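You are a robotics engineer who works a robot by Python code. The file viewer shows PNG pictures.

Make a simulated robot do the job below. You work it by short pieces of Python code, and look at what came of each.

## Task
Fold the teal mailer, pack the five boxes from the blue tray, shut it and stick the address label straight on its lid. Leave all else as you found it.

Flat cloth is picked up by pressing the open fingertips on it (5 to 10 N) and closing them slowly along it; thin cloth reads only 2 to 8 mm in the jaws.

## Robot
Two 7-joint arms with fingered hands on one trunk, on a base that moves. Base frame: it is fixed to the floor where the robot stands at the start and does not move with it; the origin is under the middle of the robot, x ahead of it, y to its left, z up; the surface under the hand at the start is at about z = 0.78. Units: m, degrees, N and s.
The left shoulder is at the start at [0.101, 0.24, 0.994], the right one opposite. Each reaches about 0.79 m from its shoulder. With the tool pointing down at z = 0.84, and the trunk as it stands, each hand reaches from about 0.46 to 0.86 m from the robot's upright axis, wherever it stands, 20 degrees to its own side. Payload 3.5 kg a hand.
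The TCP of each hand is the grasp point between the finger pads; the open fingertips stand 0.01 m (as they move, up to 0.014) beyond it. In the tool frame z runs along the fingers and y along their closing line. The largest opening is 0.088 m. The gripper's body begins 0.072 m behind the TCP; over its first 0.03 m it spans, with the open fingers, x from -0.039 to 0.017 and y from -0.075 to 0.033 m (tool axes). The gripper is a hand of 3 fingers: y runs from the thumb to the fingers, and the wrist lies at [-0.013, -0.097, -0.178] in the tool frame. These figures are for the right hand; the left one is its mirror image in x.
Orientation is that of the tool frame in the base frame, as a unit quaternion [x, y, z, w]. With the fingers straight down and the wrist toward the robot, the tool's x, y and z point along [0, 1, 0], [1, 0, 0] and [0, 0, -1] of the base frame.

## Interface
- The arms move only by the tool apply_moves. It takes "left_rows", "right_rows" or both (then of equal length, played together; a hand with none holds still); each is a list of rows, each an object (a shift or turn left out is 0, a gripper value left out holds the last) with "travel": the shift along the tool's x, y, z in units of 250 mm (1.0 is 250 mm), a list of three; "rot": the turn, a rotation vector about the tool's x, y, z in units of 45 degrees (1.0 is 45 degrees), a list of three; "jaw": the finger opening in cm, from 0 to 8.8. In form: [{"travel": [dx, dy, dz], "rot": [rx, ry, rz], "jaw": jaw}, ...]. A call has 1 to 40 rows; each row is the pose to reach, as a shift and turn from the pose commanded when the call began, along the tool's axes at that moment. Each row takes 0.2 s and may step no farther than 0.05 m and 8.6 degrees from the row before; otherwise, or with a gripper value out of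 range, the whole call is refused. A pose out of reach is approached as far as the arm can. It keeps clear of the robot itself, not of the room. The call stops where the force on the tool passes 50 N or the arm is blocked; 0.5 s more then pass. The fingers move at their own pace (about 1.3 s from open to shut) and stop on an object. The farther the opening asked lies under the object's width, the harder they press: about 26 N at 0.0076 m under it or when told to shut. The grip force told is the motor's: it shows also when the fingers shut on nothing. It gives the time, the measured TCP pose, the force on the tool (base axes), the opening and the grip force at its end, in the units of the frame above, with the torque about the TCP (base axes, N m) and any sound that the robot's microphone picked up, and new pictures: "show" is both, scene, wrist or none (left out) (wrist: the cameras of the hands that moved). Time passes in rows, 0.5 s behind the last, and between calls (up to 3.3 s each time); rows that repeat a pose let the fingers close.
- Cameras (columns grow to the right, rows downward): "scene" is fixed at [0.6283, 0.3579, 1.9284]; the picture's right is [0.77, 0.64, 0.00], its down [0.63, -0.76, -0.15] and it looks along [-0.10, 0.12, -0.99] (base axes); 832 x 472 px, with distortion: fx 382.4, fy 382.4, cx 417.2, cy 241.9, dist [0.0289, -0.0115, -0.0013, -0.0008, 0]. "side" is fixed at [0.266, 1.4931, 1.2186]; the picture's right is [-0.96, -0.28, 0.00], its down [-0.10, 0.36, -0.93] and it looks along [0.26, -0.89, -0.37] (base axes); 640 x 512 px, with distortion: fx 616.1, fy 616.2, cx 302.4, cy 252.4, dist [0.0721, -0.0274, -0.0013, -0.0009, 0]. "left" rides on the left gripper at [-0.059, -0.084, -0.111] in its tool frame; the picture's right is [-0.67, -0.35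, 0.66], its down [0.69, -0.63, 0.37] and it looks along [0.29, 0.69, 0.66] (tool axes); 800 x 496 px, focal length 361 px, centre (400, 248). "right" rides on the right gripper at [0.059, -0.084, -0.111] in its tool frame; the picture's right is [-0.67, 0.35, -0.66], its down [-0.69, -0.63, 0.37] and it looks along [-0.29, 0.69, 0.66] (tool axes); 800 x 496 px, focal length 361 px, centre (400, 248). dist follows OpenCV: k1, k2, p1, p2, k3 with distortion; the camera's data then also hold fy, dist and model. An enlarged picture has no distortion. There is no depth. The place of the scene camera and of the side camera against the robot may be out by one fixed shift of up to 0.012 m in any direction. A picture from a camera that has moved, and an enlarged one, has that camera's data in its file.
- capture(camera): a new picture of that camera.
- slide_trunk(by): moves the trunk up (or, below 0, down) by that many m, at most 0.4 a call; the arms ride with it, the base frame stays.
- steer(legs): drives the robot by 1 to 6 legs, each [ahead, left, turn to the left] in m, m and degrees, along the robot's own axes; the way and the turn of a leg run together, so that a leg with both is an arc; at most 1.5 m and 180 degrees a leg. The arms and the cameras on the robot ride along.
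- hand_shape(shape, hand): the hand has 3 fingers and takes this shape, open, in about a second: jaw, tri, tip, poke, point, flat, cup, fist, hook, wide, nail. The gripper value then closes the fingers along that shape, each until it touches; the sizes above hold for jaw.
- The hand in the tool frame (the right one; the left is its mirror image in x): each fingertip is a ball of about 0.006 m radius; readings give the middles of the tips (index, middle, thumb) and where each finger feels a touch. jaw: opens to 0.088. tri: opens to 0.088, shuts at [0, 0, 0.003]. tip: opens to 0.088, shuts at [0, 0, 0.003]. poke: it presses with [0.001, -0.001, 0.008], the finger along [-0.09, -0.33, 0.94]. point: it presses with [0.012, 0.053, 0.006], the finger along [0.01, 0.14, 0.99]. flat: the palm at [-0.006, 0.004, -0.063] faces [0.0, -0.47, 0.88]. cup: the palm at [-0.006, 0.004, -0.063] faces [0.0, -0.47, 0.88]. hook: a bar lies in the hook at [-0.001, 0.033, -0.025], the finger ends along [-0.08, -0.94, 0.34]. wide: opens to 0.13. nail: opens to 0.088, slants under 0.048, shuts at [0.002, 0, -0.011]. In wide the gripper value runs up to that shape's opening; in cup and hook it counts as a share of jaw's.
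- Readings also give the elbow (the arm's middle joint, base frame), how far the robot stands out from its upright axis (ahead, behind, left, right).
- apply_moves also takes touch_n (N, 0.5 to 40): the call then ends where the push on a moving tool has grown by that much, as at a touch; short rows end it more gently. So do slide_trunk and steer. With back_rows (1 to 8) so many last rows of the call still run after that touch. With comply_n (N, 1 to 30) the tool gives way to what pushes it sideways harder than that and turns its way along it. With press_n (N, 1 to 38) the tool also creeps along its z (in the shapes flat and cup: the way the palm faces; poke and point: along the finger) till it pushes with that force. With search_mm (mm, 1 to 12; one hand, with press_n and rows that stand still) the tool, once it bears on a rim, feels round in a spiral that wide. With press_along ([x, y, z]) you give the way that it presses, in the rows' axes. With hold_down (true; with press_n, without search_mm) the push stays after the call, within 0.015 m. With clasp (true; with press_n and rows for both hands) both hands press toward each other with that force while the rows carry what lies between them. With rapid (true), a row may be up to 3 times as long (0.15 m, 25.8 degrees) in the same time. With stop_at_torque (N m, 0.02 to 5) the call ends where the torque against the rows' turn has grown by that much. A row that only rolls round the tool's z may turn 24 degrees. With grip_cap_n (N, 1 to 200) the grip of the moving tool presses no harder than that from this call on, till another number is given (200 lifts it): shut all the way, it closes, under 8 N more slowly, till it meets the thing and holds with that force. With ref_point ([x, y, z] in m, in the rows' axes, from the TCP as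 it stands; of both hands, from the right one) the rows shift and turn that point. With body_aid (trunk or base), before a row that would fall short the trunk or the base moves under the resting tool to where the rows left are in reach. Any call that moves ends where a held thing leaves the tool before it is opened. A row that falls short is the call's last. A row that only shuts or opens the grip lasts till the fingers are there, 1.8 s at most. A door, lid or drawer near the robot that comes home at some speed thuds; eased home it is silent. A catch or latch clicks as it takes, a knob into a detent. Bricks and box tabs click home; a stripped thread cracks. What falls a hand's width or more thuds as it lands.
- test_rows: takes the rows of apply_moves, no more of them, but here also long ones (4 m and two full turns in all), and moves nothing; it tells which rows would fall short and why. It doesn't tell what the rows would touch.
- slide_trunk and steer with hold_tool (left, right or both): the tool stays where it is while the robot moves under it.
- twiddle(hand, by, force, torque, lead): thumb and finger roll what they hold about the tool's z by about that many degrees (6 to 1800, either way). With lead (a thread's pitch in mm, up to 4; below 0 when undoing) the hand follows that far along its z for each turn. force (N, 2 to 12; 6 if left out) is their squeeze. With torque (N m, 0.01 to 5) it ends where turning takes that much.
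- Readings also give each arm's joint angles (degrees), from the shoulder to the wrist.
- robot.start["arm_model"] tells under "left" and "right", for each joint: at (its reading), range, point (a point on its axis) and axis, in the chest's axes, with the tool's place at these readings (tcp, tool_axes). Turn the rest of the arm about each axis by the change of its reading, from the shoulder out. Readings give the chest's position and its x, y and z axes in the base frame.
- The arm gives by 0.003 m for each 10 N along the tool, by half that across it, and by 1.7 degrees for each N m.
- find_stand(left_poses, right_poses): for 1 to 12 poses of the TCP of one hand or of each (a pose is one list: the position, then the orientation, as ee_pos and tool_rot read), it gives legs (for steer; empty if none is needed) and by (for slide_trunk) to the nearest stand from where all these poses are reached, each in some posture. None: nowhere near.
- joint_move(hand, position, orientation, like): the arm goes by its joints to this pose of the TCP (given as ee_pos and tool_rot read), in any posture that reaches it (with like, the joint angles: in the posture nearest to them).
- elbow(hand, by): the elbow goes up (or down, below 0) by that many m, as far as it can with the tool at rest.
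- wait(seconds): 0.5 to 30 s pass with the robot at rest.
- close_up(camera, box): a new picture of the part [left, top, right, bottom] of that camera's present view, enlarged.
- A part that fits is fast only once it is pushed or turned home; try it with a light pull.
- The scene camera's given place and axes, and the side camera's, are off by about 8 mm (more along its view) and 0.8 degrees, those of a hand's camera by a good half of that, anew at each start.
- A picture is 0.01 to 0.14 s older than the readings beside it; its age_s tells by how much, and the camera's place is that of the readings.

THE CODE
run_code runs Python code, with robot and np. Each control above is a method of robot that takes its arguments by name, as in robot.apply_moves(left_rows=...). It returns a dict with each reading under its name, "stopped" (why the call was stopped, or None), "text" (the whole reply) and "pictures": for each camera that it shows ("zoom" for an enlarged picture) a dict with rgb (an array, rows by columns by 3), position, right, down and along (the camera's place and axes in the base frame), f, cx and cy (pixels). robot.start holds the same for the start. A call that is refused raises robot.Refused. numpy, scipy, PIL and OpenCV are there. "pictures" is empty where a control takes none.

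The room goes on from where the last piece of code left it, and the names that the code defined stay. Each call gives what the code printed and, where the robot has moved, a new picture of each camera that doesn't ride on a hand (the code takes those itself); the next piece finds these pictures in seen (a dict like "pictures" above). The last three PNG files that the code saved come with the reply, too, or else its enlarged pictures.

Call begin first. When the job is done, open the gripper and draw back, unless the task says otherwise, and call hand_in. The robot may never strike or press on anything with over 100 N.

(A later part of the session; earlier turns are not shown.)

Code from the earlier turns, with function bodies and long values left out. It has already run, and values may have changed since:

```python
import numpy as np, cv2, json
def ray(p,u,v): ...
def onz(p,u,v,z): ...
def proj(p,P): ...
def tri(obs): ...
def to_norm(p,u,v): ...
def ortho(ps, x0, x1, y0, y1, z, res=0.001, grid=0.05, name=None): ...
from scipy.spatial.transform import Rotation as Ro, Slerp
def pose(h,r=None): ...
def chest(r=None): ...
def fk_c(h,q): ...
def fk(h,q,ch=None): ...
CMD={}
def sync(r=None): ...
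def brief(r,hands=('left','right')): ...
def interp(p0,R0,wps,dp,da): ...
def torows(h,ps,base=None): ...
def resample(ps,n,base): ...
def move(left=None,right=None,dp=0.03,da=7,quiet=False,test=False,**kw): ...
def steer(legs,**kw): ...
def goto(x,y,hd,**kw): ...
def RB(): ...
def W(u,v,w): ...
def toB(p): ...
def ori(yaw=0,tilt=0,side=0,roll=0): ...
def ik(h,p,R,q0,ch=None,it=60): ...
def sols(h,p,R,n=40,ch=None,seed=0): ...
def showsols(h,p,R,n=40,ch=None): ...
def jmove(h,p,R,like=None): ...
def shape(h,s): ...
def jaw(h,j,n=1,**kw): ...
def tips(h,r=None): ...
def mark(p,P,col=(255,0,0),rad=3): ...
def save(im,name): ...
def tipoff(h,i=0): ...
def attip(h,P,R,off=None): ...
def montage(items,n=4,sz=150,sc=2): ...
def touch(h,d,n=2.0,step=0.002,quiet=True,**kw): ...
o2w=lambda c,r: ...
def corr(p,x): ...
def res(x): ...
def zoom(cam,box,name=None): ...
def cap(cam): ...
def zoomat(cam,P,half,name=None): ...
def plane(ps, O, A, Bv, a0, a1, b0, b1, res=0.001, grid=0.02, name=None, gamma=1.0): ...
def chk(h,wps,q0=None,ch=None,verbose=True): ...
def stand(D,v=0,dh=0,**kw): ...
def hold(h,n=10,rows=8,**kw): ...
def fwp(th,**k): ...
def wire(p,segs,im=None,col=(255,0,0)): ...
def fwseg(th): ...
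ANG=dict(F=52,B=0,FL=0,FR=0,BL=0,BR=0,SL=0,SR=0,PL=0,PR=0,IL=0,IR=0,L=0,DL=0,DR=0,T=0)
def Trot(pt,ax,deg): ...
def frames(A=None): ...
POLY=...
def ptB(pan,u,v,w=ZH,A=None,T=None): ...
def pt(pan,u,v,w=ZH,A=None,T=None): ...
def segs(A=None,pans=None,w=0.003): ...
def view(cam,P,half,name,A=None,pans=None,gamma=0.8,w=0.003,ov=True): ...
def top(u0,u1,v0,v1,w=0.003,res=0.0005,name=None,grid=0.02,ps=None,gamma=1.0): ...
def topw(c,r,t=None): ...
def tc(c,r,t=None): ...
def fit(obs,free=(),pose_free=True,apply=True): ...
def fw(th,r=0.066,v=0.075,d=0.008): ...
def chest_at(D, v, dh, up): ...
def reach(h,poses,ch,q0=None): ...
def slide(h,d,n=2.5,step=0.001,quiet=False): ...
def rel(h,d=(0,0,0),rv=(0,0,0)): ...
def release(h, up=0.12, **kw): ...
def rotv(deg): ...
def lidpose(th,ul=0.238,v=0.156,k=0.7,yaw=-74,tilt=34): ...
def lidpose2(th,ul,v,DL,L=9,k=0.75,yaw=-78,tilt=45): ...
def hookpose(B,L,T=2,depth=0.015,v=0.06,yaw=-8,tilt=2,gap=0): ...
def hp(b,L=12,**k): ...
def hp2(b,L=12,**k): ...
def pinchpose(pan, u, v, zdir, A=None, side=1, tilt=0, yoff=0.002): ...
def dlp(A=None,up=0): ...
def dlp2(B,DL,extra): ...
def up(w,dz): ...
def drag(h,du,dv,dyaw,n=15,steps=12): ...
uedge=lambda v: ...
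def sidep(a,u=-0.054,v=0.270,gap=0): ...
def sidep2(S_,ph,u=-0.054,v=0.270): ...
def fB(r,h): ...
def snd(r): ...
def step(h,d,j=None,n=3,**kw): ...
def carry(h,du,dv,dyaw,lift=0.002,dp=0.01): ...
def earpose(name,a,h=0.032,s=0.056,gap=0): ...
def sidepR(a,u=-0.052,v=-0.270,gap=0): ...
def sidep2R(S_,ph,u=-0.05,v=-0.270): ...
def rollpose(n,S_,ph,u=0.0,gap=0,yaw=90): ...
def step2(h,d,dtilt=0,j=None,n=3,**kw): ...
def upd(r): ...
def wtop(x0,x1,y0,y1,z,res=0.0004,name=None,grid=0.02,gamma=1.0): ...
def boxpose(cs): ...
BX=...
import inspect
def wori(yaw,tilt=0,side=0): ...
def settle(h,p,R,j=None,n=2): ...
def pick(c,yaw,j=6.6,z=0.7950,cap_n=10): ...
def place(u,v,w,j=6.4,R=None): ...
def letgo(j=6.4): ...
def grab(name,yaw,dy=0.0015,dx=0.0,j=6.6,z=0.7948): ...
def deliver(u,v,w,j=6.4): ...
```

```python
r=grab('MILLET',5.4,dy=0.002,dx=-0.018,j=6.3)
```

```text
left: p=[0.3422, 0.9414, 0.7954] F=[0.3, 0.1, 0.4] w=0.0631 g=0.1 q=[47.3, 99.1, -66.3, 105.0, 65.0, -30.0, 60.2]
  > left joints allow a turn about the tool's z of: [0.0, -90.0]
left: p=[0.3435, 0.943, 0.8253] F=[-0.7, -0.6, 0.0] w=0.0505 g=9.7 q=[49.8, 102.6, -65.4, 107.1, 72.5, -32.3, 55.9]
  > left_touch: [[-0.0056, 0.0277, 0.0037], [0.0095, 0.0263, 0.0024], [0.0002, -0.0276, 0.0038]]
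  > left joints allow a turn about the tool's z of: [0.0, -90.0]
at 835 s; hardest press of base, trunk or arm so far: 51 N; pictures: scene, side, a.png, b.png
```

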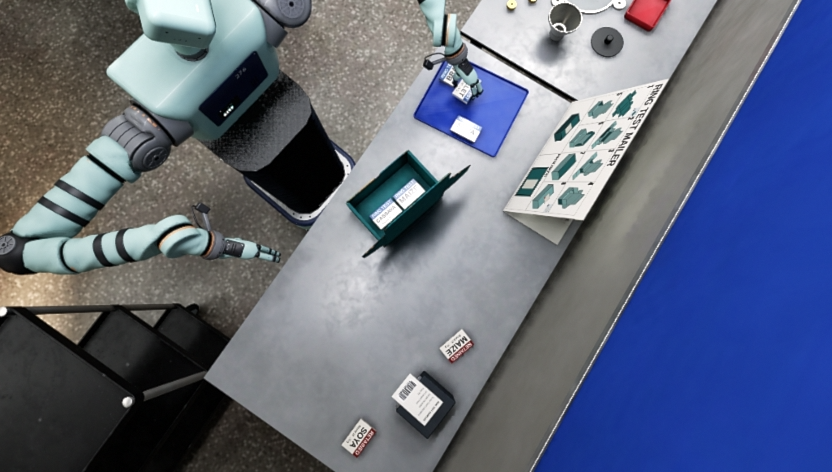

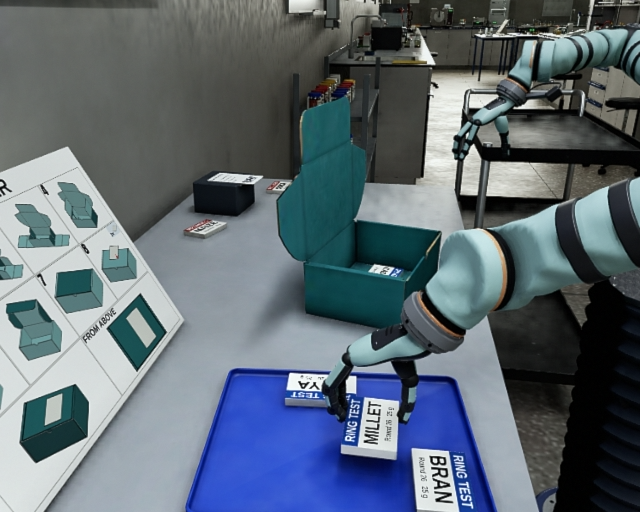

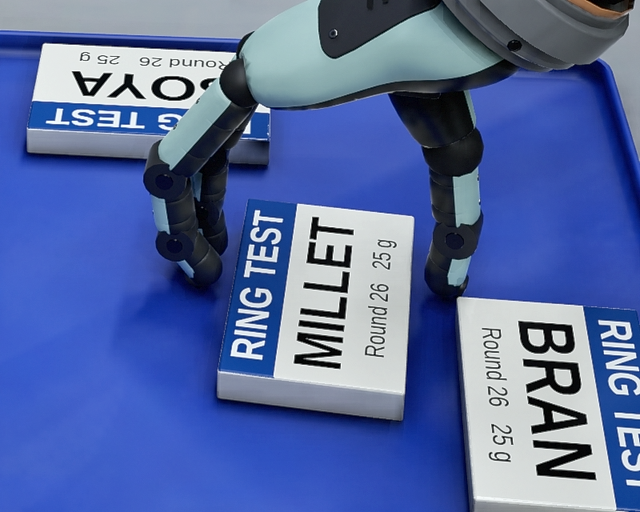

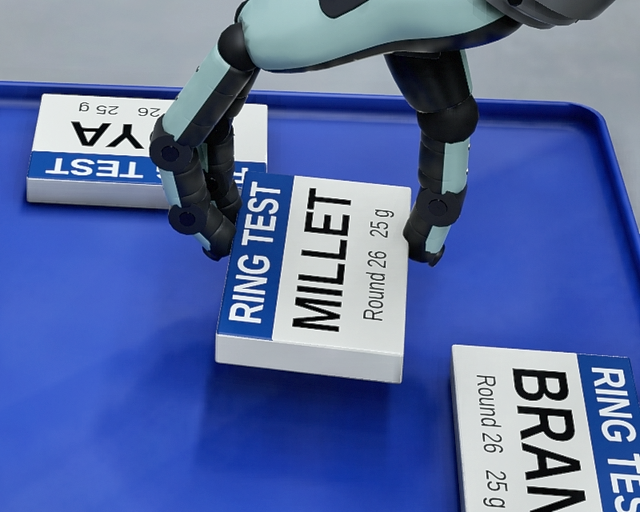

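```python
r=deliver(0.004,0.030,0.0265)
if toB(pose('left')[0])[2]>0.12:
    wtop(0.20,0.54,0.76,1.08,0.7948,0.0004,'c.png')
    wps=[(W(-0.005,0.19,0.13),ori(0)),(np.array([0.34,0.90,0.90]),wori(0)),(BX['BRAN'][0]+[0.003,0,0.06],wori(9.9),6.4)]
    move(left=wps+[(BX['BRAN'][0]+[0.003,0,0.0],wori(9.9))],test=True)
    view('scene',W(0,0,0.05),0.16,'b.png',ov=False)
```

```text
place at [0.004  0.0307 0.0252] stopped in row 12 (left hand): the force on the tool changed by as much as was asked; the commanded pose now lies on the row's line, as far along as the tool got [0.0, 0.5, -0.4]
every row is in reach
left fingertips at the last pose, as now bent (base frame): [[0.304, 0.987, 0.789], [0.302, 1.001, 0.79], [0.228, 0.979, 0.79]]
at 856 s; hardest press of base, trunk or arm so far: 51 N; pictures: scene, side, c.png, b.png
```

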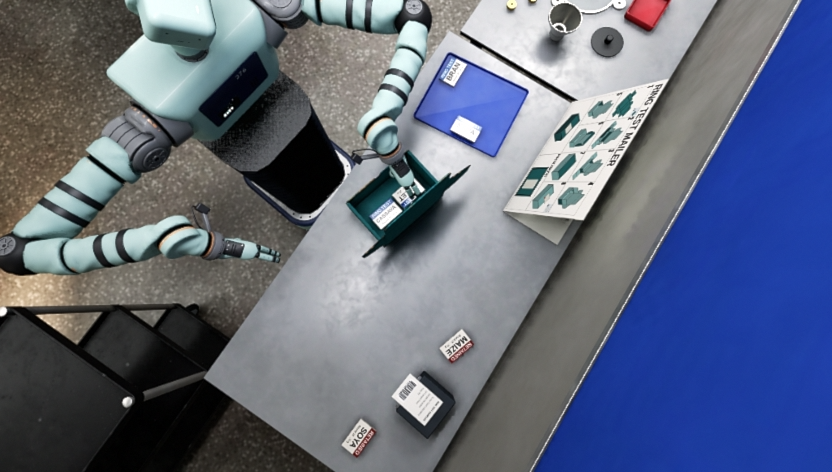

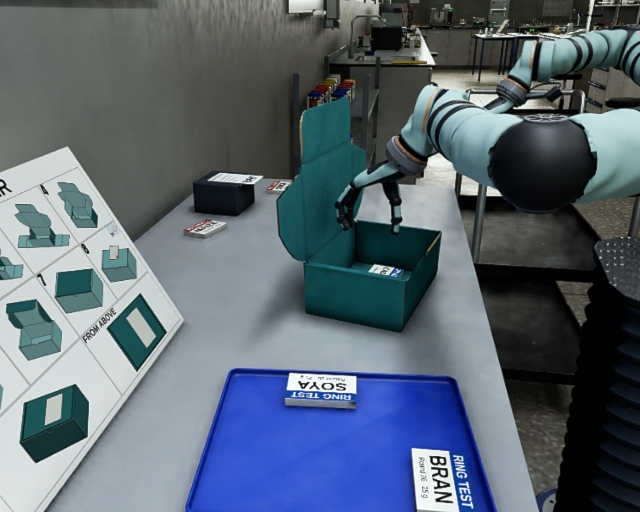

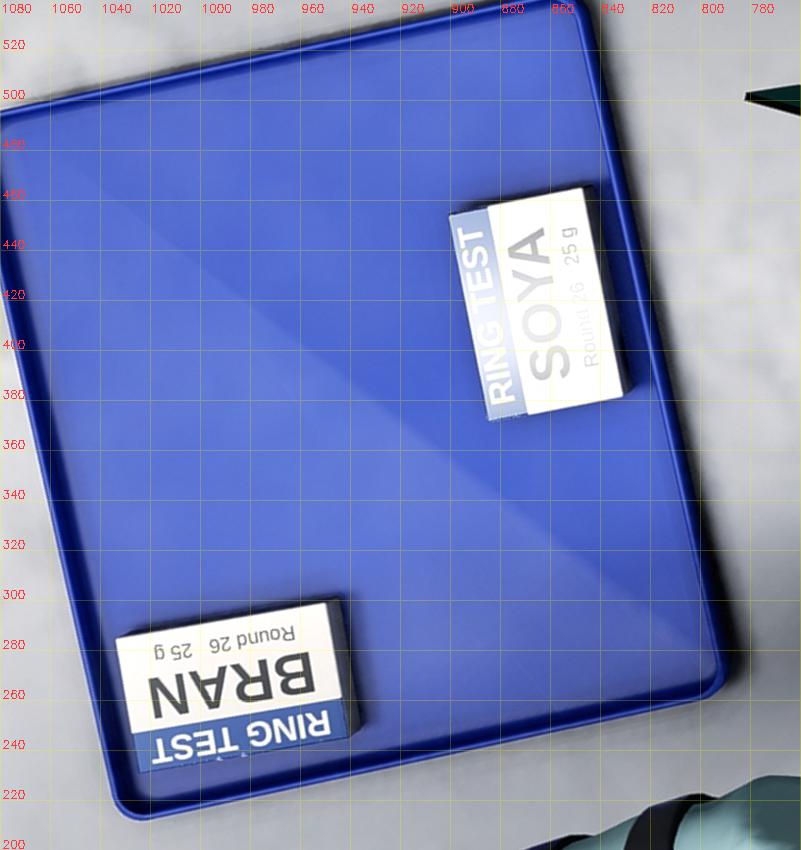

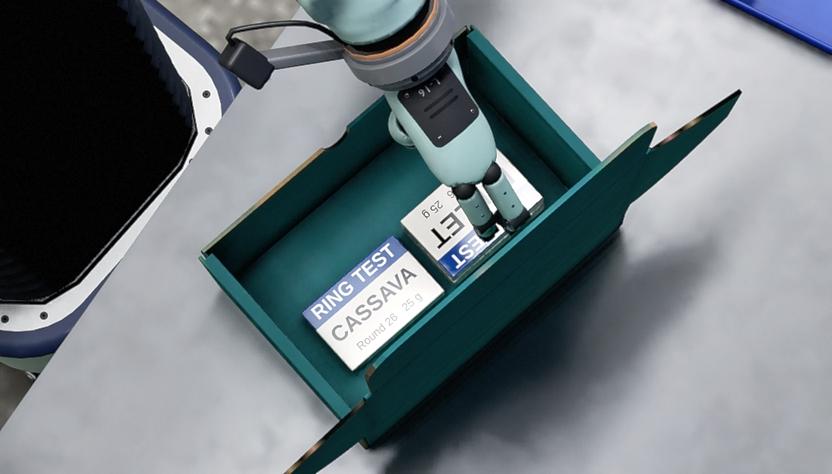

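```python
r=move(left=wps)
print(r['left_fingertips'])
R=wori(9.9); c=BX['BRAN'][0]+R.apply([-0.004,0.0042,0])
settle('left',np.r_[c[:2],0.812],R); settle('left',np.r_[c[:2],0.812],R)
print(R.inv().apply(tips('left')-BX['BRAN'][0]).round(4))
view('side',BX['BRAN'][0]+[0,0,0.01],0.07,'a.png',ov=False)
view('left',BX['BRAN'][0]+[0,0,0.0],0.07,'b.png',ov=False)
```

```text
left: p=[0.2675, 0.9877, 0.8551] F=[-0.6, 0.4, 0.2] w=0.0656 g=0.0 q=[43.6, 119.6, -69.3, 115.1, 72.7, -18.7, 54.4]
  > left joints allow a turn about the tool's z of: [0.0, 0.0]
[[-0.0055, 0.0381, 0.004], [0.0091, 0.038, 0.0035], [-0.0002, -0.0388, 0.0025]]
[[-0.0111  0.0442 -0.014 ]
 [ 0.0035  0.0442 -0.0145]
 [-0.0057 -0.0326 -0.0155]]
at 866 s; hardest press of base, trunk or arm so far: 51 N; pictures: scene, side, a.png, b.png
```

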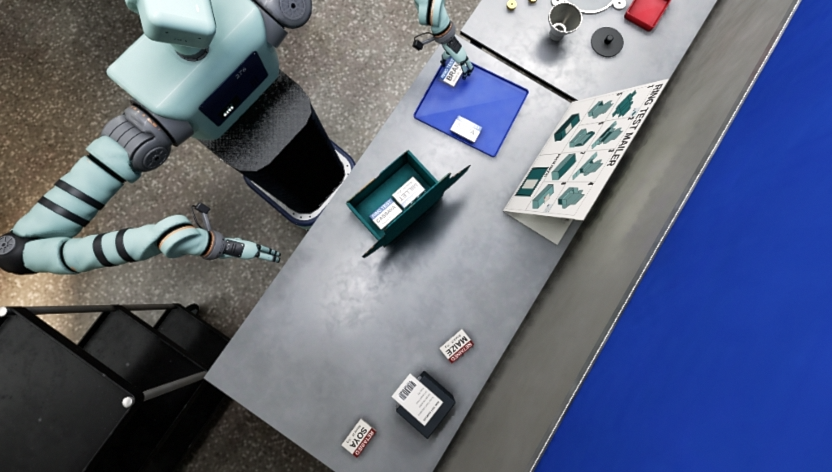

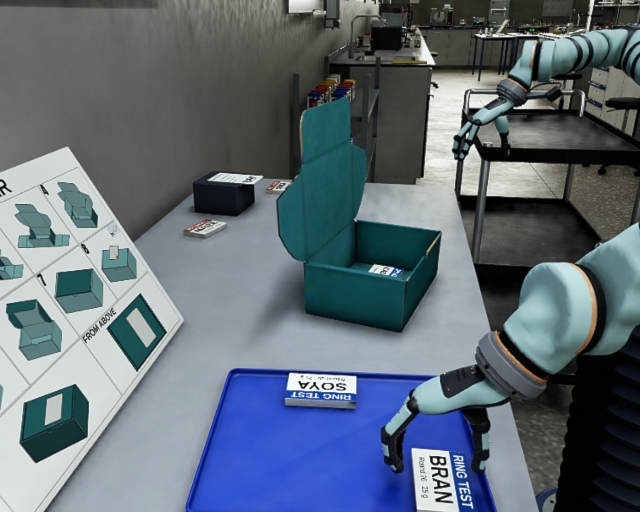

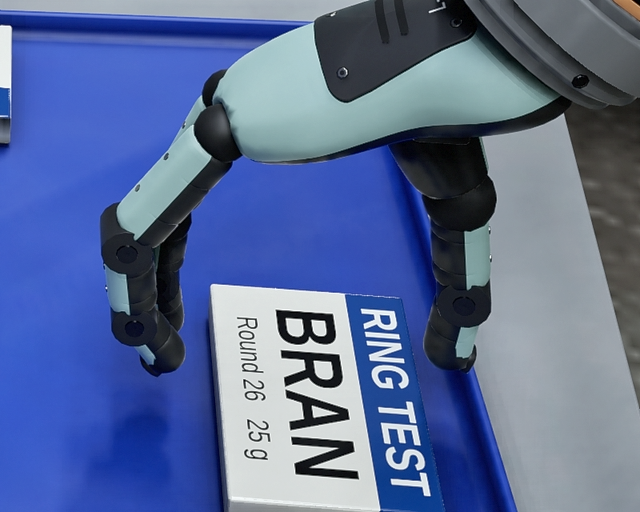

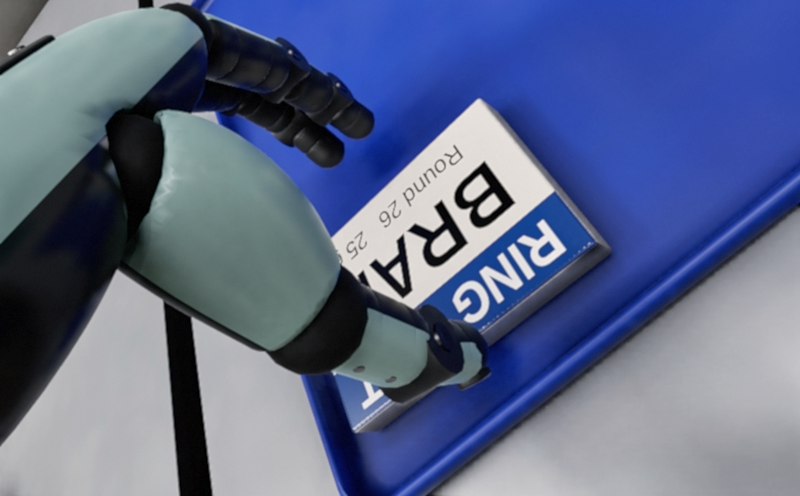

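```python
p,R=CMD['left']; p=p+R.apply([0,-0.0012,0])
r=move(left=(np.r_[p[:2],0.7946],R),dp=0.002,touch_n=2.5)
print(R.inv().apply(tips('left')-BX['BRAN'][0]).round(4))
view('side',BX['BRAN'][0]+[0,0,0.01],0.07,'a.png',ov=False)
if not r['stopped']:
    r=jaw('left',0,2,grip_cap_n=10)
    p,R=CMD['left']; r=move(left=(p+[0,0,0.03],R),dp=0.008)
    view('side',BX['BRAN'][0]+[0,0,0.03],0.08,'b.png',ov=False)
```

```text
left: p=[0.2703, 0.9821, 0.7947] F=[-0.5, -0.1, 1.7] w=0.0653 g=0.1 q=[42.7, 110.9, -74.0, 111.8, 44.4, -18.3, 78.6]
  > left_touch: [-, [0.0079, 0.0387, 0.0102], -]
  > left joints allow a turn about the tool's z of: [0.0, -90.0]
  > stopped in row 10 (left hand): the force on the tool changed by as much as was asked; the commanded pose now lies on the row's line, as far along as the tool got
[[-0.0112  0.0425  0.0041]
 [ 0.0034  0.0424  0.0035]
 [-0.0059 -0.0344  0.0027]]
at 871 s; hardest press of base, trunk or arm so far: 51 N; pictures: scene, side, a.png
```

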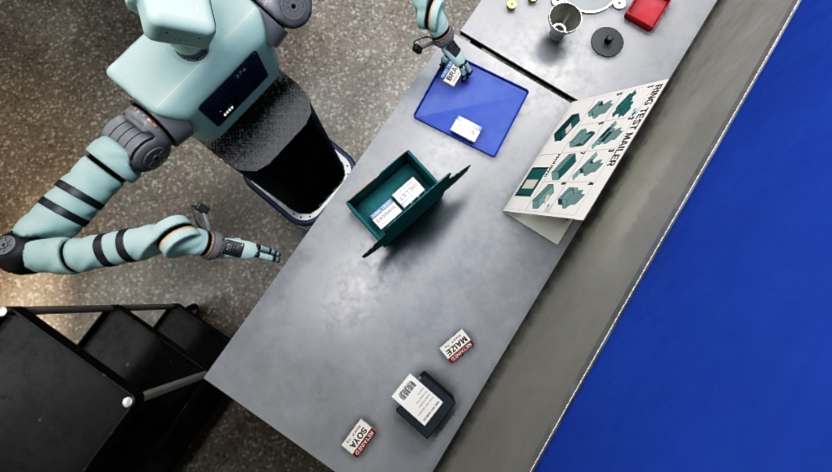

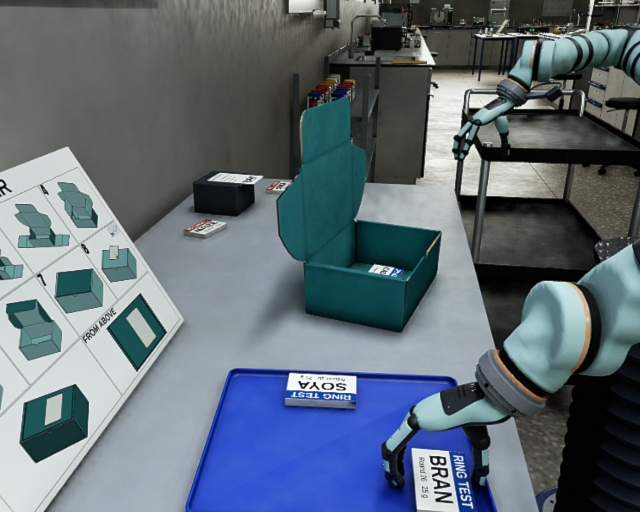

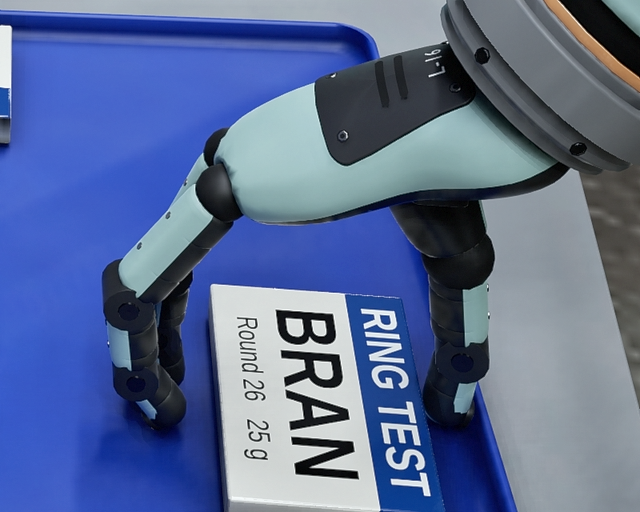

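```python
p,R=CMD['left']; r=move(left=(p+[0,0,0.0008],R),quiet=True)
r=jaw('left',0,2,grip_cap_n=10)
p,R=CMD['left']; r=move(left=(p+[0,0,0.03],R),dp=0.008)
view('side',BX['BRAN'][0]+[0,0,0.03],0.08,'b.png',ov=False)
```

```text
left: p=[0.2682, 0.9828, 0.8252] F=[0.1, 0.5, 0.1] w=0.0496 g=10.0 q=[43.4, 115.4, -71.7, 114.2, 57.2, -18.8, 68.0]
  > left_touch: [[-0.0054, 0.0263, 0.0034], [0.0087, 0.0262, 0.0032], [0.0002, -0.0282, 0.0028]]
  > left joints allow a turn about the tool's z of: [0.0, -90.0]
at 876 s; hardest press of base, trunk or arm so far: 51 N; pictures: scene, side, b.png
```

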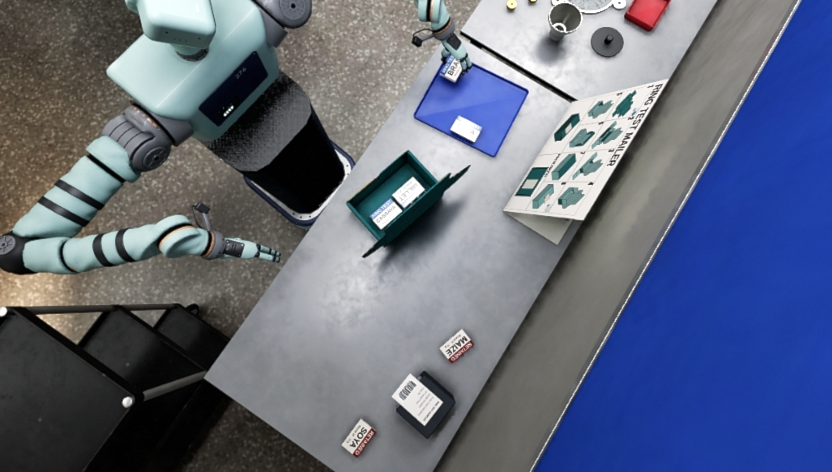

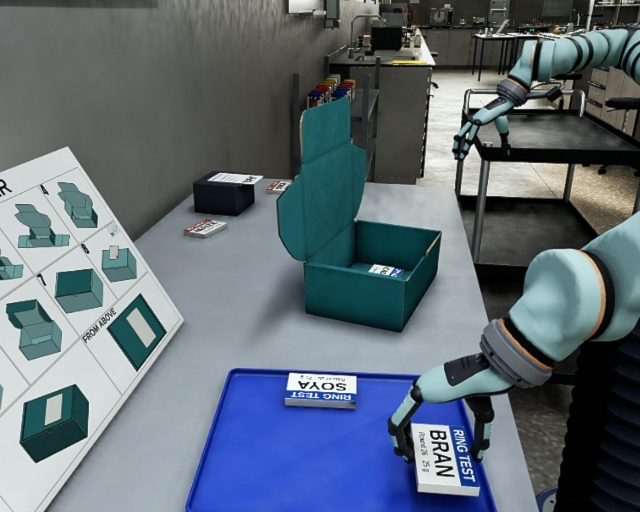

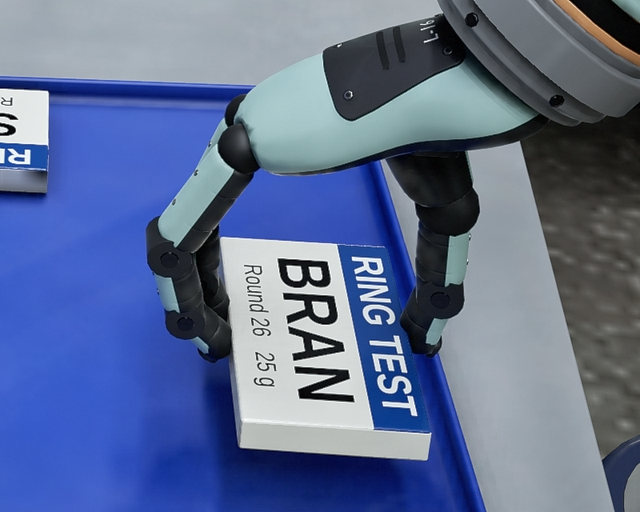

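```python
r=deliver(0.005,-0.051,0.0265)
if toB(pose('left')[0])[2]>0.12:
    r=move(left=[(W(-0.005,0.19,0.13),ori(0)),(np.array([0.40,0.85,0.90]),wori(5)),(BX['SOYA'][0]+[0,0,0.07],wori(11.2))])
    shape('left','wide'); r=upd(robot.wait(seconds=1.5)); print(r['left_fingertips'],r['left_width'])
    for j in (10.0,8.0,9.8):
        r=jaw('left',j,4); print(j,r['left_fingertips'],r['left_width'])
    view('scene',W(0,0,0.05),0.16,'b.png',ov=False)
    view('side',BX['SOYA'][0]+[0,0,0.04],0.14,'a.png',ov=False)
```

```text
place at [ 0.0061 -0.0518  0.0247] stopped in row 13 (left hand): the force on the tool changed by as much as was asked; the commanded pose now lies on the row's line, as far along as the tool got [-1.1, 0.4, -0.5]
left: p=[0.4169, 0.8678, 0.8619] F=[0.8, 0.0, -0.7] w=0.0638 g=0.1 q=[54.6, 85.9, -50.4, 103.4, 75.7, -63.7, 71.8]
  > left joints allow a turn about the tool's z of: [140.0, -80.0]
[[-0.0051, 0.0704, -0.0121], [0.0096, 0.0706, -0.0105], [0.001, -0.0709, -0.0126]] 0.1302
10.0 [[-0.005, 0.0555, -0.0015], [0.0093, 0.0552, 0.0003], [0.0009, -0.0555, -0.0021]] 0.1002
8.0 [[-0.0056, 0.0437, 0.0042], [0.0089, 0.0464, 0.0027], [0.0003, -0.0465, 0.0022]] 0.0805
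9.8 [[-0.0051, 0.0521, 0.0009], [0.0092, 0.0548, 0.0003], [0.001, -0.0552, -0.0016]] 0.0962
at 910 s; hardest press of base, trunk or arm so far: 51 N; pictures: scene, side, b.png, a.png
```

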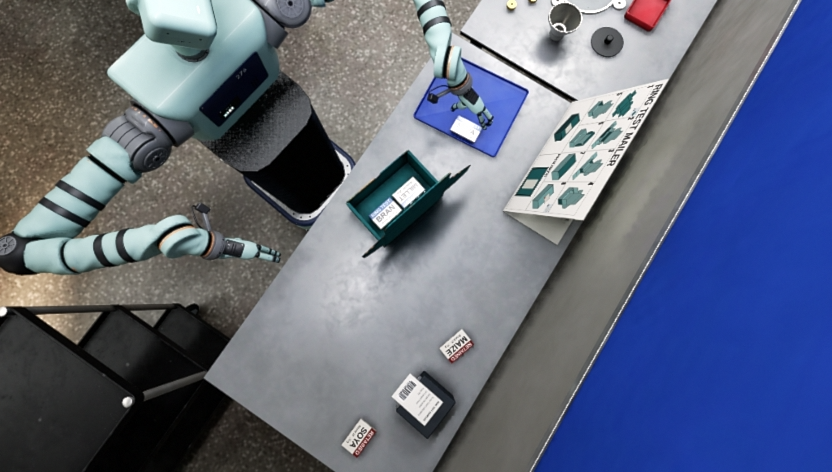

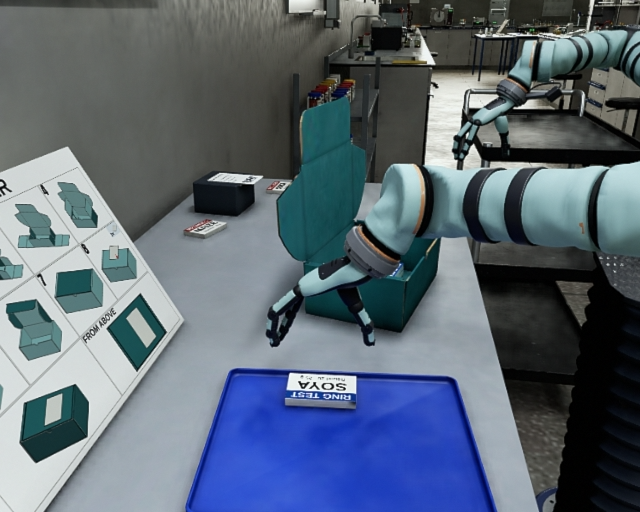

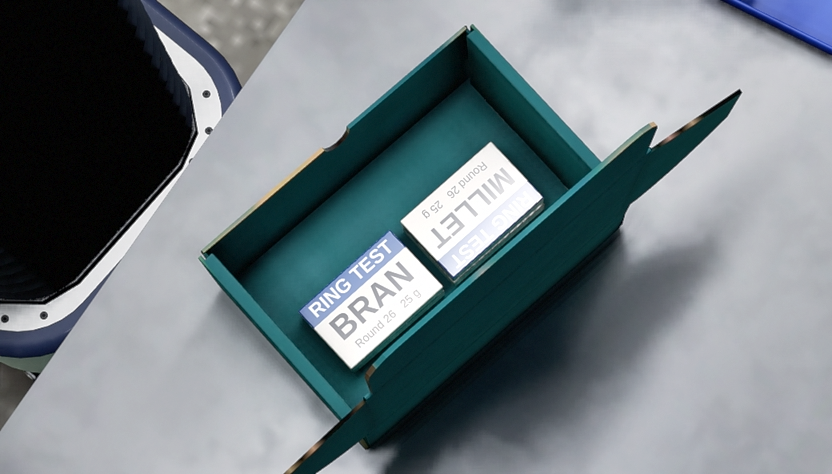

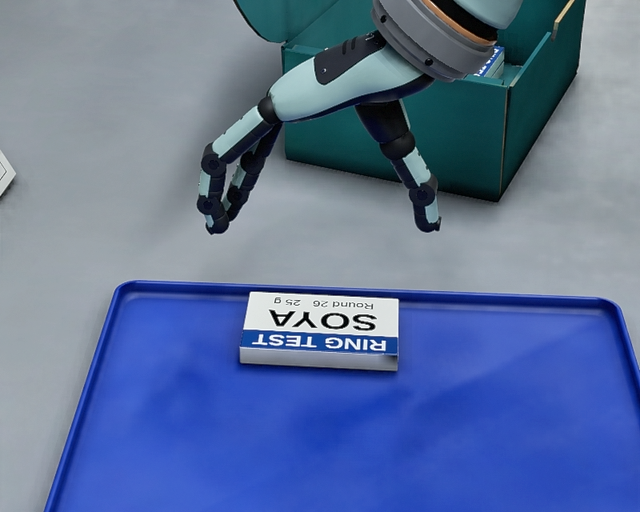

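```python
r=grab('SOYA',11.2,dy=0.001,dx=-0.001,j=9.8,z=0.7938)
```

```text
left: p=[0.4175, 0.865, 0.7946] F=[-0.5, 0.5, 0.7] w=0.0962 g=0.0 q=[50.4, 79.4, -53.9, 99.0, 64.5, -58.3, 74.7]
  > left joints allow a turn about the tool's z of: [120.0, -80.0]
left: p=[0.4188, 0.8649, 0.8247] F=[-0.3, -0.4, -1.0] w=0.0769 g=10.5 q=[52.6, 82.1, -52.8, 101.4, 69.1, -61.2, 74.2]
  > left_touch: [[-0.0051, 0.0405, -0.0001], [0.0088, 0.0403, 0.0033], [-0.0004, -0.043, -0.0006]]
  > left joints allow a turn about the tool's z of: [130.0, -80.0]
at 919 s; hardest press of base, trunk or arm so far: 51 N; pictures: scene, side, a.png, b.png
```

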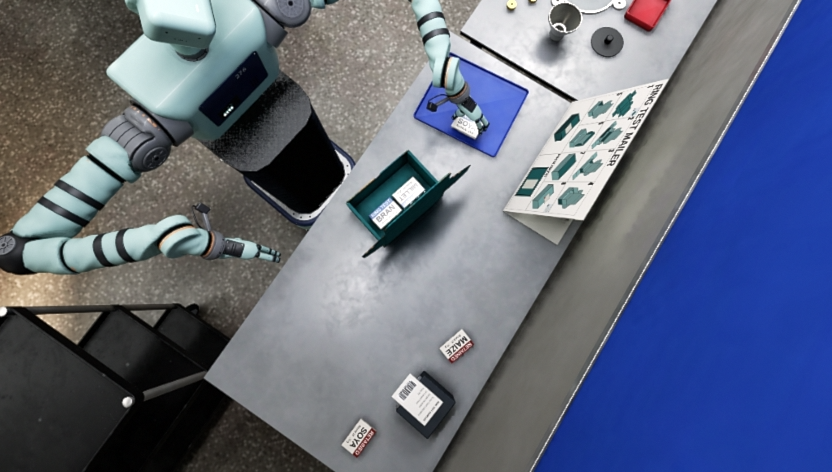

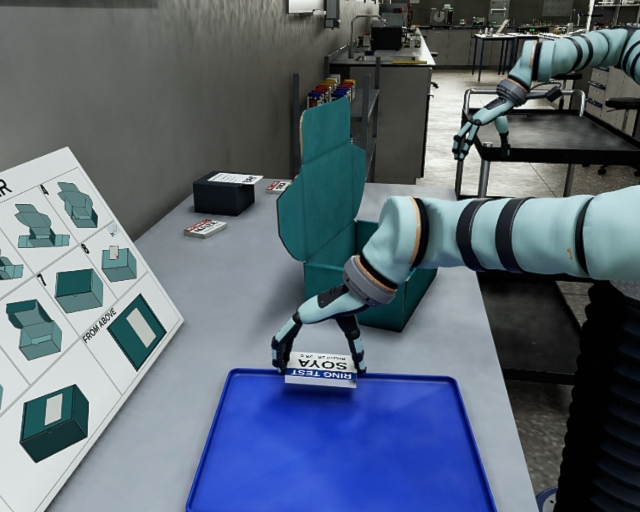

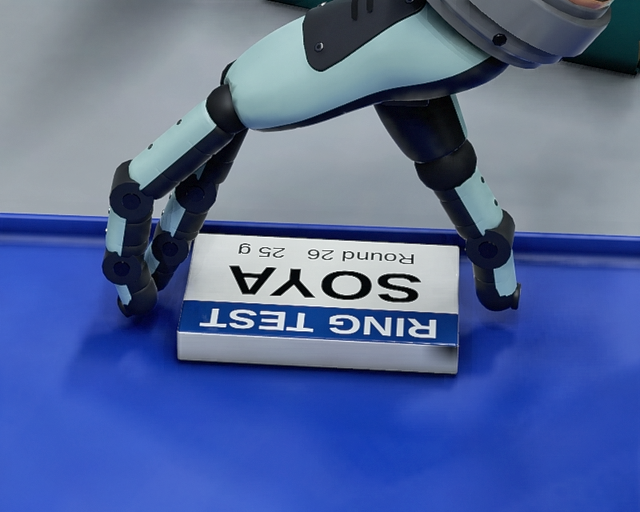

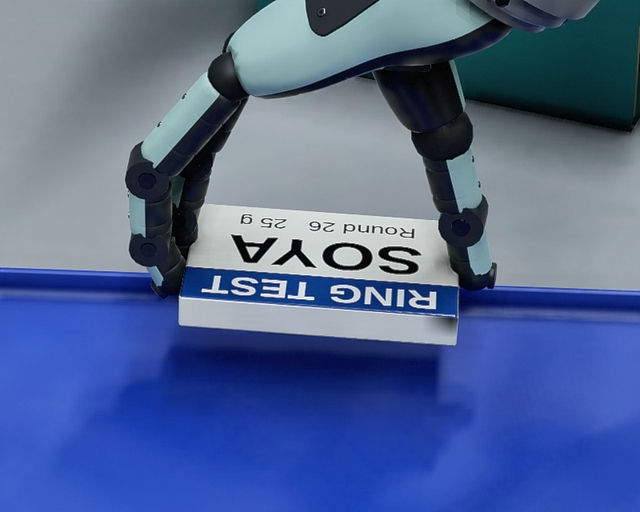

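```python
r=deliver(0.0,0.0,0.0375,j=9.4)
if toB(pose('left')[0])[2]>0.12:
    r=move(left=[(W(-0.02,0.19,0.14),ori(0)),(W(-0.09,0.26,0.17),ori(0))])
    shape('left','jaw')
    view('scene',W(0,0,0.05),0.16,'b.png',ov=True)
    view('side',W(0.02,0,0.15),0.22,'a.png',ov=True)
```

```text
place at [-0.0016 -0.0009  0.0366] stopped in row 13 (left hand): the force on the tool changed by as much as was asked; the commanded pose now lies on the row's line, as far along as the tool got [-0.4, -0.7, -0.4]
left: p=[0.3494, 0.8166, 0.9492] F=[-0.7, 0.5, -0.3] w=0.0921 g=0.0 q=[57.4, 102.0, -45.2, 120.7, 94.5, -59.7, 54.2]
  > left joints allow a turn about the tool's z of: [100.0, -80.0]
at 946 s; hardest press of base, trunk or arm so far: 51 N; pictures: scene, side, b.png, a.png
```

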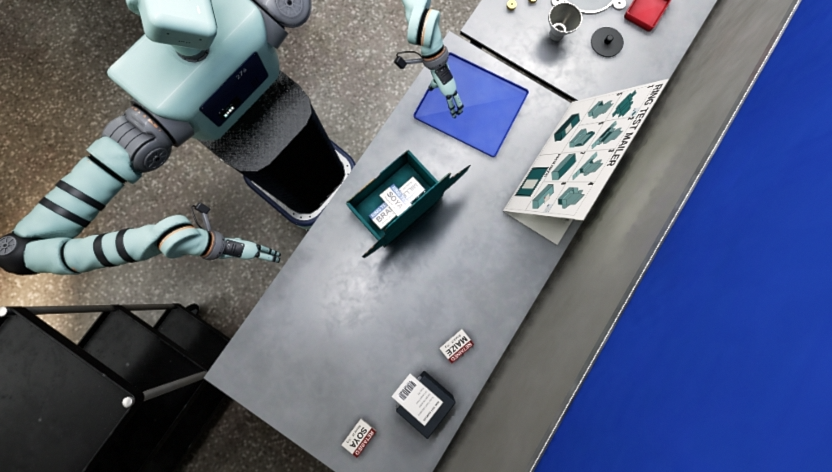

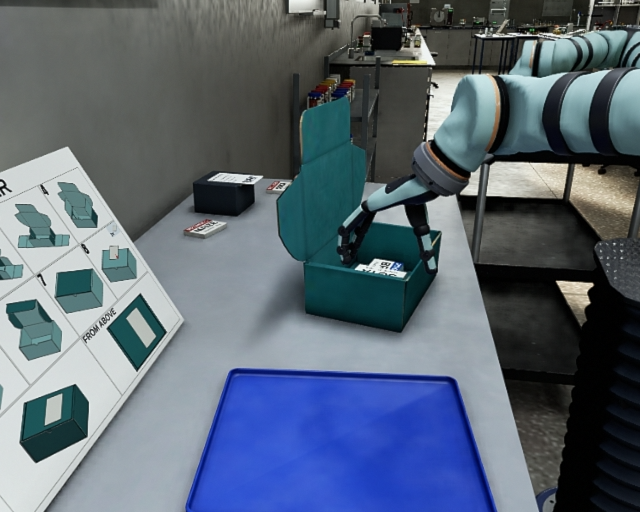

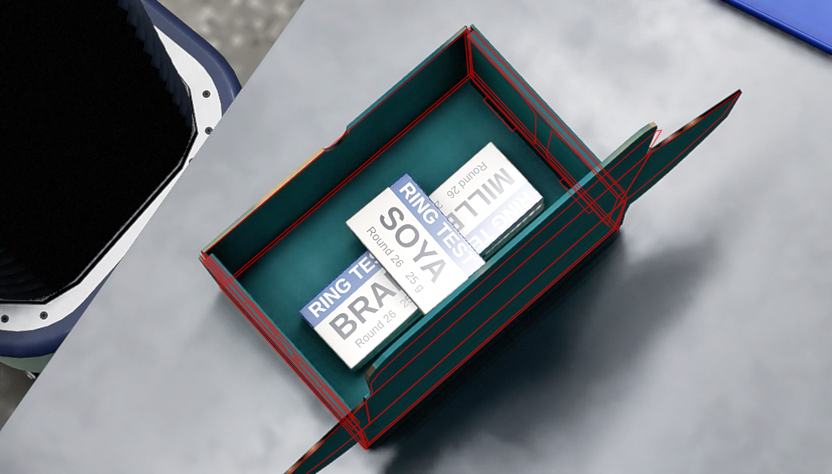

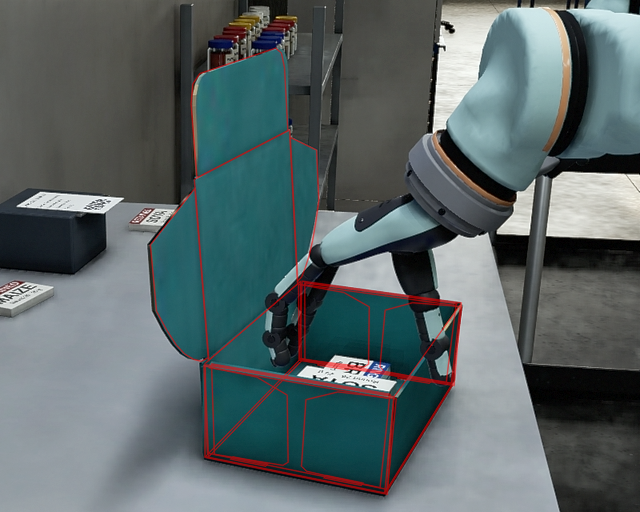

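```python
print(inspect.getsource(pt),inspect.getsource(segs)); 
try: print(OUT.keys())
except Exception as e: print(e)
def AA(th=None,T=None,DL=None,DR=None):
    A={}
    if th is not None: A['L']=th+90-ANG['B']
    if T is not None: A['T']=T
    if DL is not None: A['DL']=DL
    if DR is not None: A['DR']=DR
    return A
def axesR(y,z):
    y=np.array(y,float); z=np.array(z,float); y/=np.linalg.norm(y); z-=y*(z@y); z/=np.linalg.norm(z)
    return RB()*Ro.from_matrix(np.stack([np.cross(y,z),y,z],1))
def tuckpose(th,T,tilt,v=0.025,r=0.060):
    R=ori(0,tilt); return (pt('T',0.310+r,v,0.0015,AA(th,T))+R.apply([0,0.001,-0.002]),R)
def flapin(s,th,phi,psi,e=10,ss=0.080,d=0.057):
    # thumb on the inner face; s=+1 left
    n='DL' if s>0 else 'DR'; A=AA(th,**{n:phi}); c,sn=np.cos(np.radians(psi)),np.sin(np.radians(psi))
    y=np.array([c,s*sn,0]); z=np.array([sn,-s*c,0])*np.cos(np.radians(e))+np.array([0,0,-np.sin(np.radians(e))])
    R=axesR(y,z); return (pt(n,0.1605+ss,s*(0.108+d),0.0015,A)+R.apply([0,0.001,-0.002]),R)
def flapout(s,th,phi,psi=None,e=45,ss=0.108,d=0.057):
    # thumb on the outer face
    n='DL' if s>0 else 'DR'; A=AA(th,**{n:phi}); psi=phi if psi is None else psi; c,sn=np.cos(np.radians(psi)),np.sin(np.radians(psi))
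    y=-np.array([c,s*sn,0]); z=np.array([sn,-s*c,0])*np.cos(np.radians(e))+np.array([0,0,-np.sin(np.radians(e))])
    Q=Ro.from_euler('y',-th,degrees=True); R=axesR(Q.apply(y),Q.apply(z))
    return (pt(n,0.1605+ss,s*(0.108+d),0.0015,A)+R.apply([0,0.001,-0.002]),R)
for D,up in ((0.55,0.175),(0.60,0.12),(0.62,0.2)):
    ch=chest_at(D,0,0,up); print('== D',D,'up',up)
    print('hold'); reach('right',[(W(0,0,0.05),ori(80,2))],ch)
    print('flap'); reach('left',[flapin(1,-5,0,20),flapin(1,0,45,45),flapin(1,0,90,65)],ch)
    print('tuck'); reach('left',[tuckpose(-5,0,15),tuckpose(2,45,47),tuckpose(0,105,80)],ch)
    print('double'); reach('left',[flapout(1,0,55,65),flapout(1,0,95),flapout(1,25,95),flapout(1,48,95)],ch)
```

```text
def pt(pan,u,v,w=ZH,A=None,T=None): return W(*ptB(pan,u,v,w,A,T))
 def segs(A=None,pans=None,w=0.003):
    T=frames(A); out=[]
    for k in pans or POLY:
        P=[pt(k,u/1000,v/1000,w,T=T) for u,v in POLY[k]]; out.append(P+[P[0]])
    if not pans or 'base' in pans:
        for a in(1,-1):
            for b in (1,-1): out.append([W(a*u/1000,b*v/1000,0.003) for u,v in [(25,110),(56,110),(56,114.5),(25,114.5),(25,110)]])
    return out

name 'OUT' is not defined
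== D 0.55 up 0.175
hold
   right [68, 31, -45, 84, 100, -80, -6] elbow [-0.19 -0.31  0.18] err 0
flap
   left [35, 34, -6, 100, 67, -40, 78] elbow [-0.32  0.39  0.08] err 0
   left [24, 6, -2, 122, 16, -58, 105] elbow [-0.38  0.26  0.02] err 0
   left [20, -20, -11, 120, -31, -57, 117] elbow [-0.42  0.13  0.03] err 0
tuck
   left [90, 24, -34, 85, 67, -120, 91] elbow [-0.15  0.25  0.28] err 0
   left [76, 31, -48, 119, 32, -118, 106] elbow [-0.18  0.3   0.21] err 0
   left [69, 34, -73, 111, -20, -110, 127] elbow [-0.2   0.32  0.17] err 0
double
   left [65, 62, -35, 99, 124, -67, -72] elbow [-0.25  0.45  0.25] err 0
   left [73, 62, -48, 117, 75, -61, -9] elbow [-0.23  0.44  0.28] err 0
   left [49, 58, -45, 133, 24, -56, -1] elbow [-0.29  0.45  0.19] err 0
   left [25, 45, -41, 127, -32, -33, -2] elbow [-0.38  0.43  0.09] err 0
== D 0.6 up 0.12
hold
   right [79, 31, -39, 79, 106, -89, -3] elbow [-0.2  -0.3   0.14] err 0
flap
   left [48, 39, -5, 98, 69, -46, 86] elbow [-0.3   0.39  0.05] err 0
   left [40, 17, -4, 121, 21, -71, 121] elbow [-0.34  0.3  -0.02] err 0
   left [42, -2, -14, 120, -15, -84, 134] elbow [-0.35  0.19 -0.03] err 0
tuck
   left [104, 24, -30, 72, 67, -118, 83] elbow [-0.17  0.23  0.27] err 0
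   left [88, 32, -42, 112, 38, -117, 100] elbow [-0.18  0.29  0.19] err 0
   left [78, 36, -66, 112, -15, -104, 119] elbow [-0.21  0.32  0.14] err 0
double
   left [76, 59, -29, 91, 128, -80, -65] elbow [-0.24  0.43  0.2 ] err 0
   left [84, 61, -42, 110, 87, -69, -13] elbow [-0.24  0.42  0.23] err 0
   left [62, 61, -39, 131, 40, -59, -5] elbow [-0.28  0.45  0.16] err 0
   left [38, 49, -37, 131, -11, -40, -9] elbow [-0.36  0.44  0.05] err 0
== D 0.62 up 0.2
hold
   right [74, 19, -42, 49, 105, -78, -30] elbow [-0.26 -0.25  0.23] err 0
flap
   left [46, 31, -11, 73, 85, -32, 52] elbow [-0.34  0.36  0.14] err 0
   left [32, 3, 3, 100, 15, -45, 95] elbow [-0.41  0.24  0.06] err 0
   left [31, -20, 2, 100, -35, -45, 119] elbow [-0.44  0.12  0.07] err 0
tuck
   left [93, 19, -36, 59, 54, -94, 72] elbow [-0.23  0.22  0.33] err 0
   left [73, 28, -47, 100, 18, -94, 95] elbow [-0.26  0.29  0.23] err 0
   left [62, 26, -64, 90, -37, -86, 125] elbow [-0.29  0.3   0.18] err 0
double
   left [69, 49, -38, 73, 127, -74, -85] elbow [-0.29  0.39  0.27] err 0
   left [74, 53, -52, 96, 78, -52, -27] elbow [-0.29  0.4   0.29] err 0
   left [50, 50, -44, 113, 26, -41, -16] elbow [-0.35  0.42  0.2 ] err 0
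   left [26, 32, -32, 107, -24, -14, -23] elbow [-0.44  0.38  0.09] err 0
at 946 s; hardest press of base, trunk or arm so far: 51 N; pictures: none, as the robot has not moved
```

```python
sync(); r=stand(0.60,0,0); brief(r); print(r['chest position'],r['trunk travel left (down, up)'])
print(POLY['DL'],POLY['T'],POLY['F'])
wr=[(W(-0.10,-0.22,0.19),ori(50,2),3.0),(W(-0.005,-0.03,0.16),ori(80,2)),(W(0,0,0.055),ori(80,2))]
move(right=wr,test=True); chk('right',wr)
```

```text
[-0.1888, 0.6266, -8.3] None
left: p=[0.349, 0.9051, 0.9497] F=[0.4, -0.4, 0.1] w=0.0864 g=0.0 q=[57.4, 101.9, -45.2, 120.7, 94.5, -59.8, 54.2]
right: p=[0.1594, 0.3059, 0.9511] F=[0.4, -0.1, -1.2] w=0.0805 g=0.1 q=[5.4, 100.2, 12.6, 139.7, 98.6, -62.8, 50.0]
[-0.1573, 0.6252, 1.0954] [-0.176, 0.278]
[(163, 108), (164, 120), (170, 132), (179, 145), (191, 157), (207, 169), (226, 181), (277, 181), (303, 108)] [(310, 103), (367, 103), (381, 97), (387, 83), (387, -83), (381, -97), (367, -103), (310, -103)] [(-77, 116), (-159.5, 116), (-159.5, -116), (-77, -116)]
every row is in reach
right fingertips at the last pose, as now bent (base frame): [[0.414, 0.592, 0.833], [0.428, 0.589, 0.833], [0.389, 0.497, 0.832]]
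   right [55, 72, -24, 114, 112, -84, 24] elbow [-0.35 -0.49  0.27] err 0
   right [79, 32, -38, 72, 114, -93, -6] elbow [-0.22 -0.31  0.25] err 0
   right [72, 23, -40, 64, 102, -83, -17] elbow [-0.23 -0.27  0.2 ] err 0
right margin 8 err 0
at 950 s; hardest press of base, trunk or arm so far: 51 N; pictures: scene, side
```

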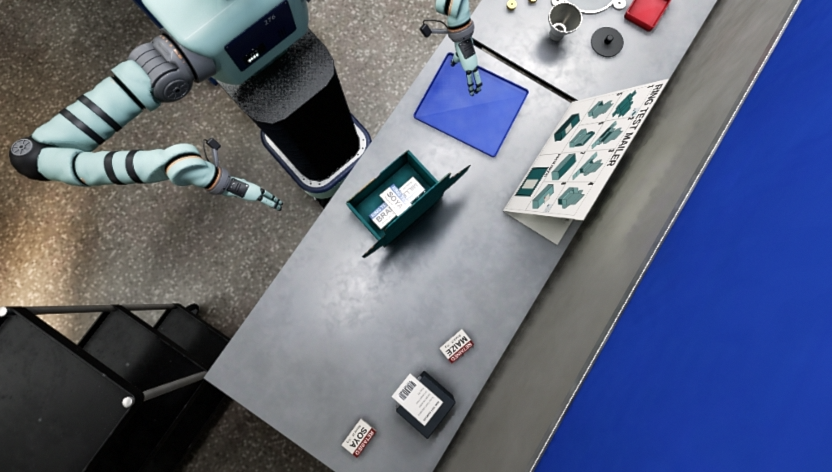

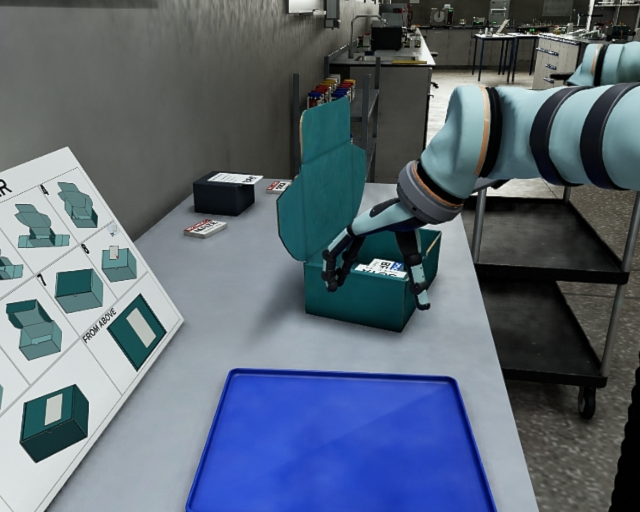

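```python
wr=[(W(-0.13,-0.20,0.18),ori(40,2),2.5),(W(-0.01,-0.02,0.14),ori(40,2)),(W(0,0,0.06),ori(40,2))]
r=move(right=wr)
settle('right',W(0,0,0.056),ori(40,2))
r=touch('right',[0,0,-0.015],2.0); print(toB(pose('right')[0]),r['stopped'])
r=hold('right',16)
g=flapin(1,-5,-4,5,e=20)
pre=(g[0]+g[1].apply([0,0,-0.06]),g[1],5.0)
wl=[(W(-0.03,0.31,0.20),ori(0,0,-35)),pre]
move(left=wl+[g],test=True); chk('left',wl+[g,flapin(1,0,45,45,20),flapin(1,0,90,65,20)])
print(toB(pre[0]), (RB().inv()*g[1]).as_matrix().round(2),(RB().inv()*ori(0,0,-35)).as_matrix().round(2))
```

```text
right: p=[0.4023, 0.5461, 0.8394] F=[-0.3, -0.8, -0.1] w=0.0241 g=0.1 q=[70.6, 30.7, -50.2, 85.8, 70.9, -75.0, 42.6]
  > right joints allow a turn about the tool's z of: [120.0, -80.0]
[0.00241875 0.00031899 0.0467    ] stopped in row 7 (right hand): the force on the tool changed by as much as was asked; the commanded pose now lies on the row's line, as far along as the tool got
right: p=[0.4039, 0.5454, 0.8265] F=[0.6, -1.8, 16.5] w=0.0238 g=0.1 q=[70.3, 29.4, -50.8, 82.8, 70.5, -73.7, 40.6]
  > left_mean force: [0.07, 0.03, 0.2]
  > right_mean force: [-0.59, -1.06, 15.07]
  > right_still pressing with: 16
  > right_touch: [-, -, [0.0026, -0.022, 0.0098]]
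  > right joints allow a turn about the tool's z of: [120.0, -70.0]
every row is in reach
left fingertips at the last pose, as now bent (base frame): [[0.568, 0.69, 0.949], [0.569, 0.694, 0.935], [0.469, 0.698, 0.945]]
   left [58, 88, -42, 97, 121, -50, 44] elbow [-0.4   0.52  0.33] err 0
   left [59, 56, -35, 68, 134, -42, 30] elbow [-0.31  0.44  0.22] err 0
   left [61, 52, -40, 70, 127, -34, 32] elbow [-0.29  0.42  0.21] err 0
   left [113, 59, -125, 111, 158, 68, 12] elbow [-0.26  0.38  0.41] err 0
   left [102, 47, -105, 111, 161, 108, -16] elbow [-0.23  0.34  0.36] err 0
left margin 3 err 0
[0.08749409 0.22298755 0.18547481] [[-0.03  1.    0.08]
 [ 0.34  0.09 -0.94]
 [-0.94  0.   -0.34]] [[-0.    1.    0.  ]
 [ 0.82  0.   -0.57]
 [-0.57 -0.   -0.82]]
at 961 s; hardest press of base, trunk or arm so far: 51 N; pictures: scene, side
```

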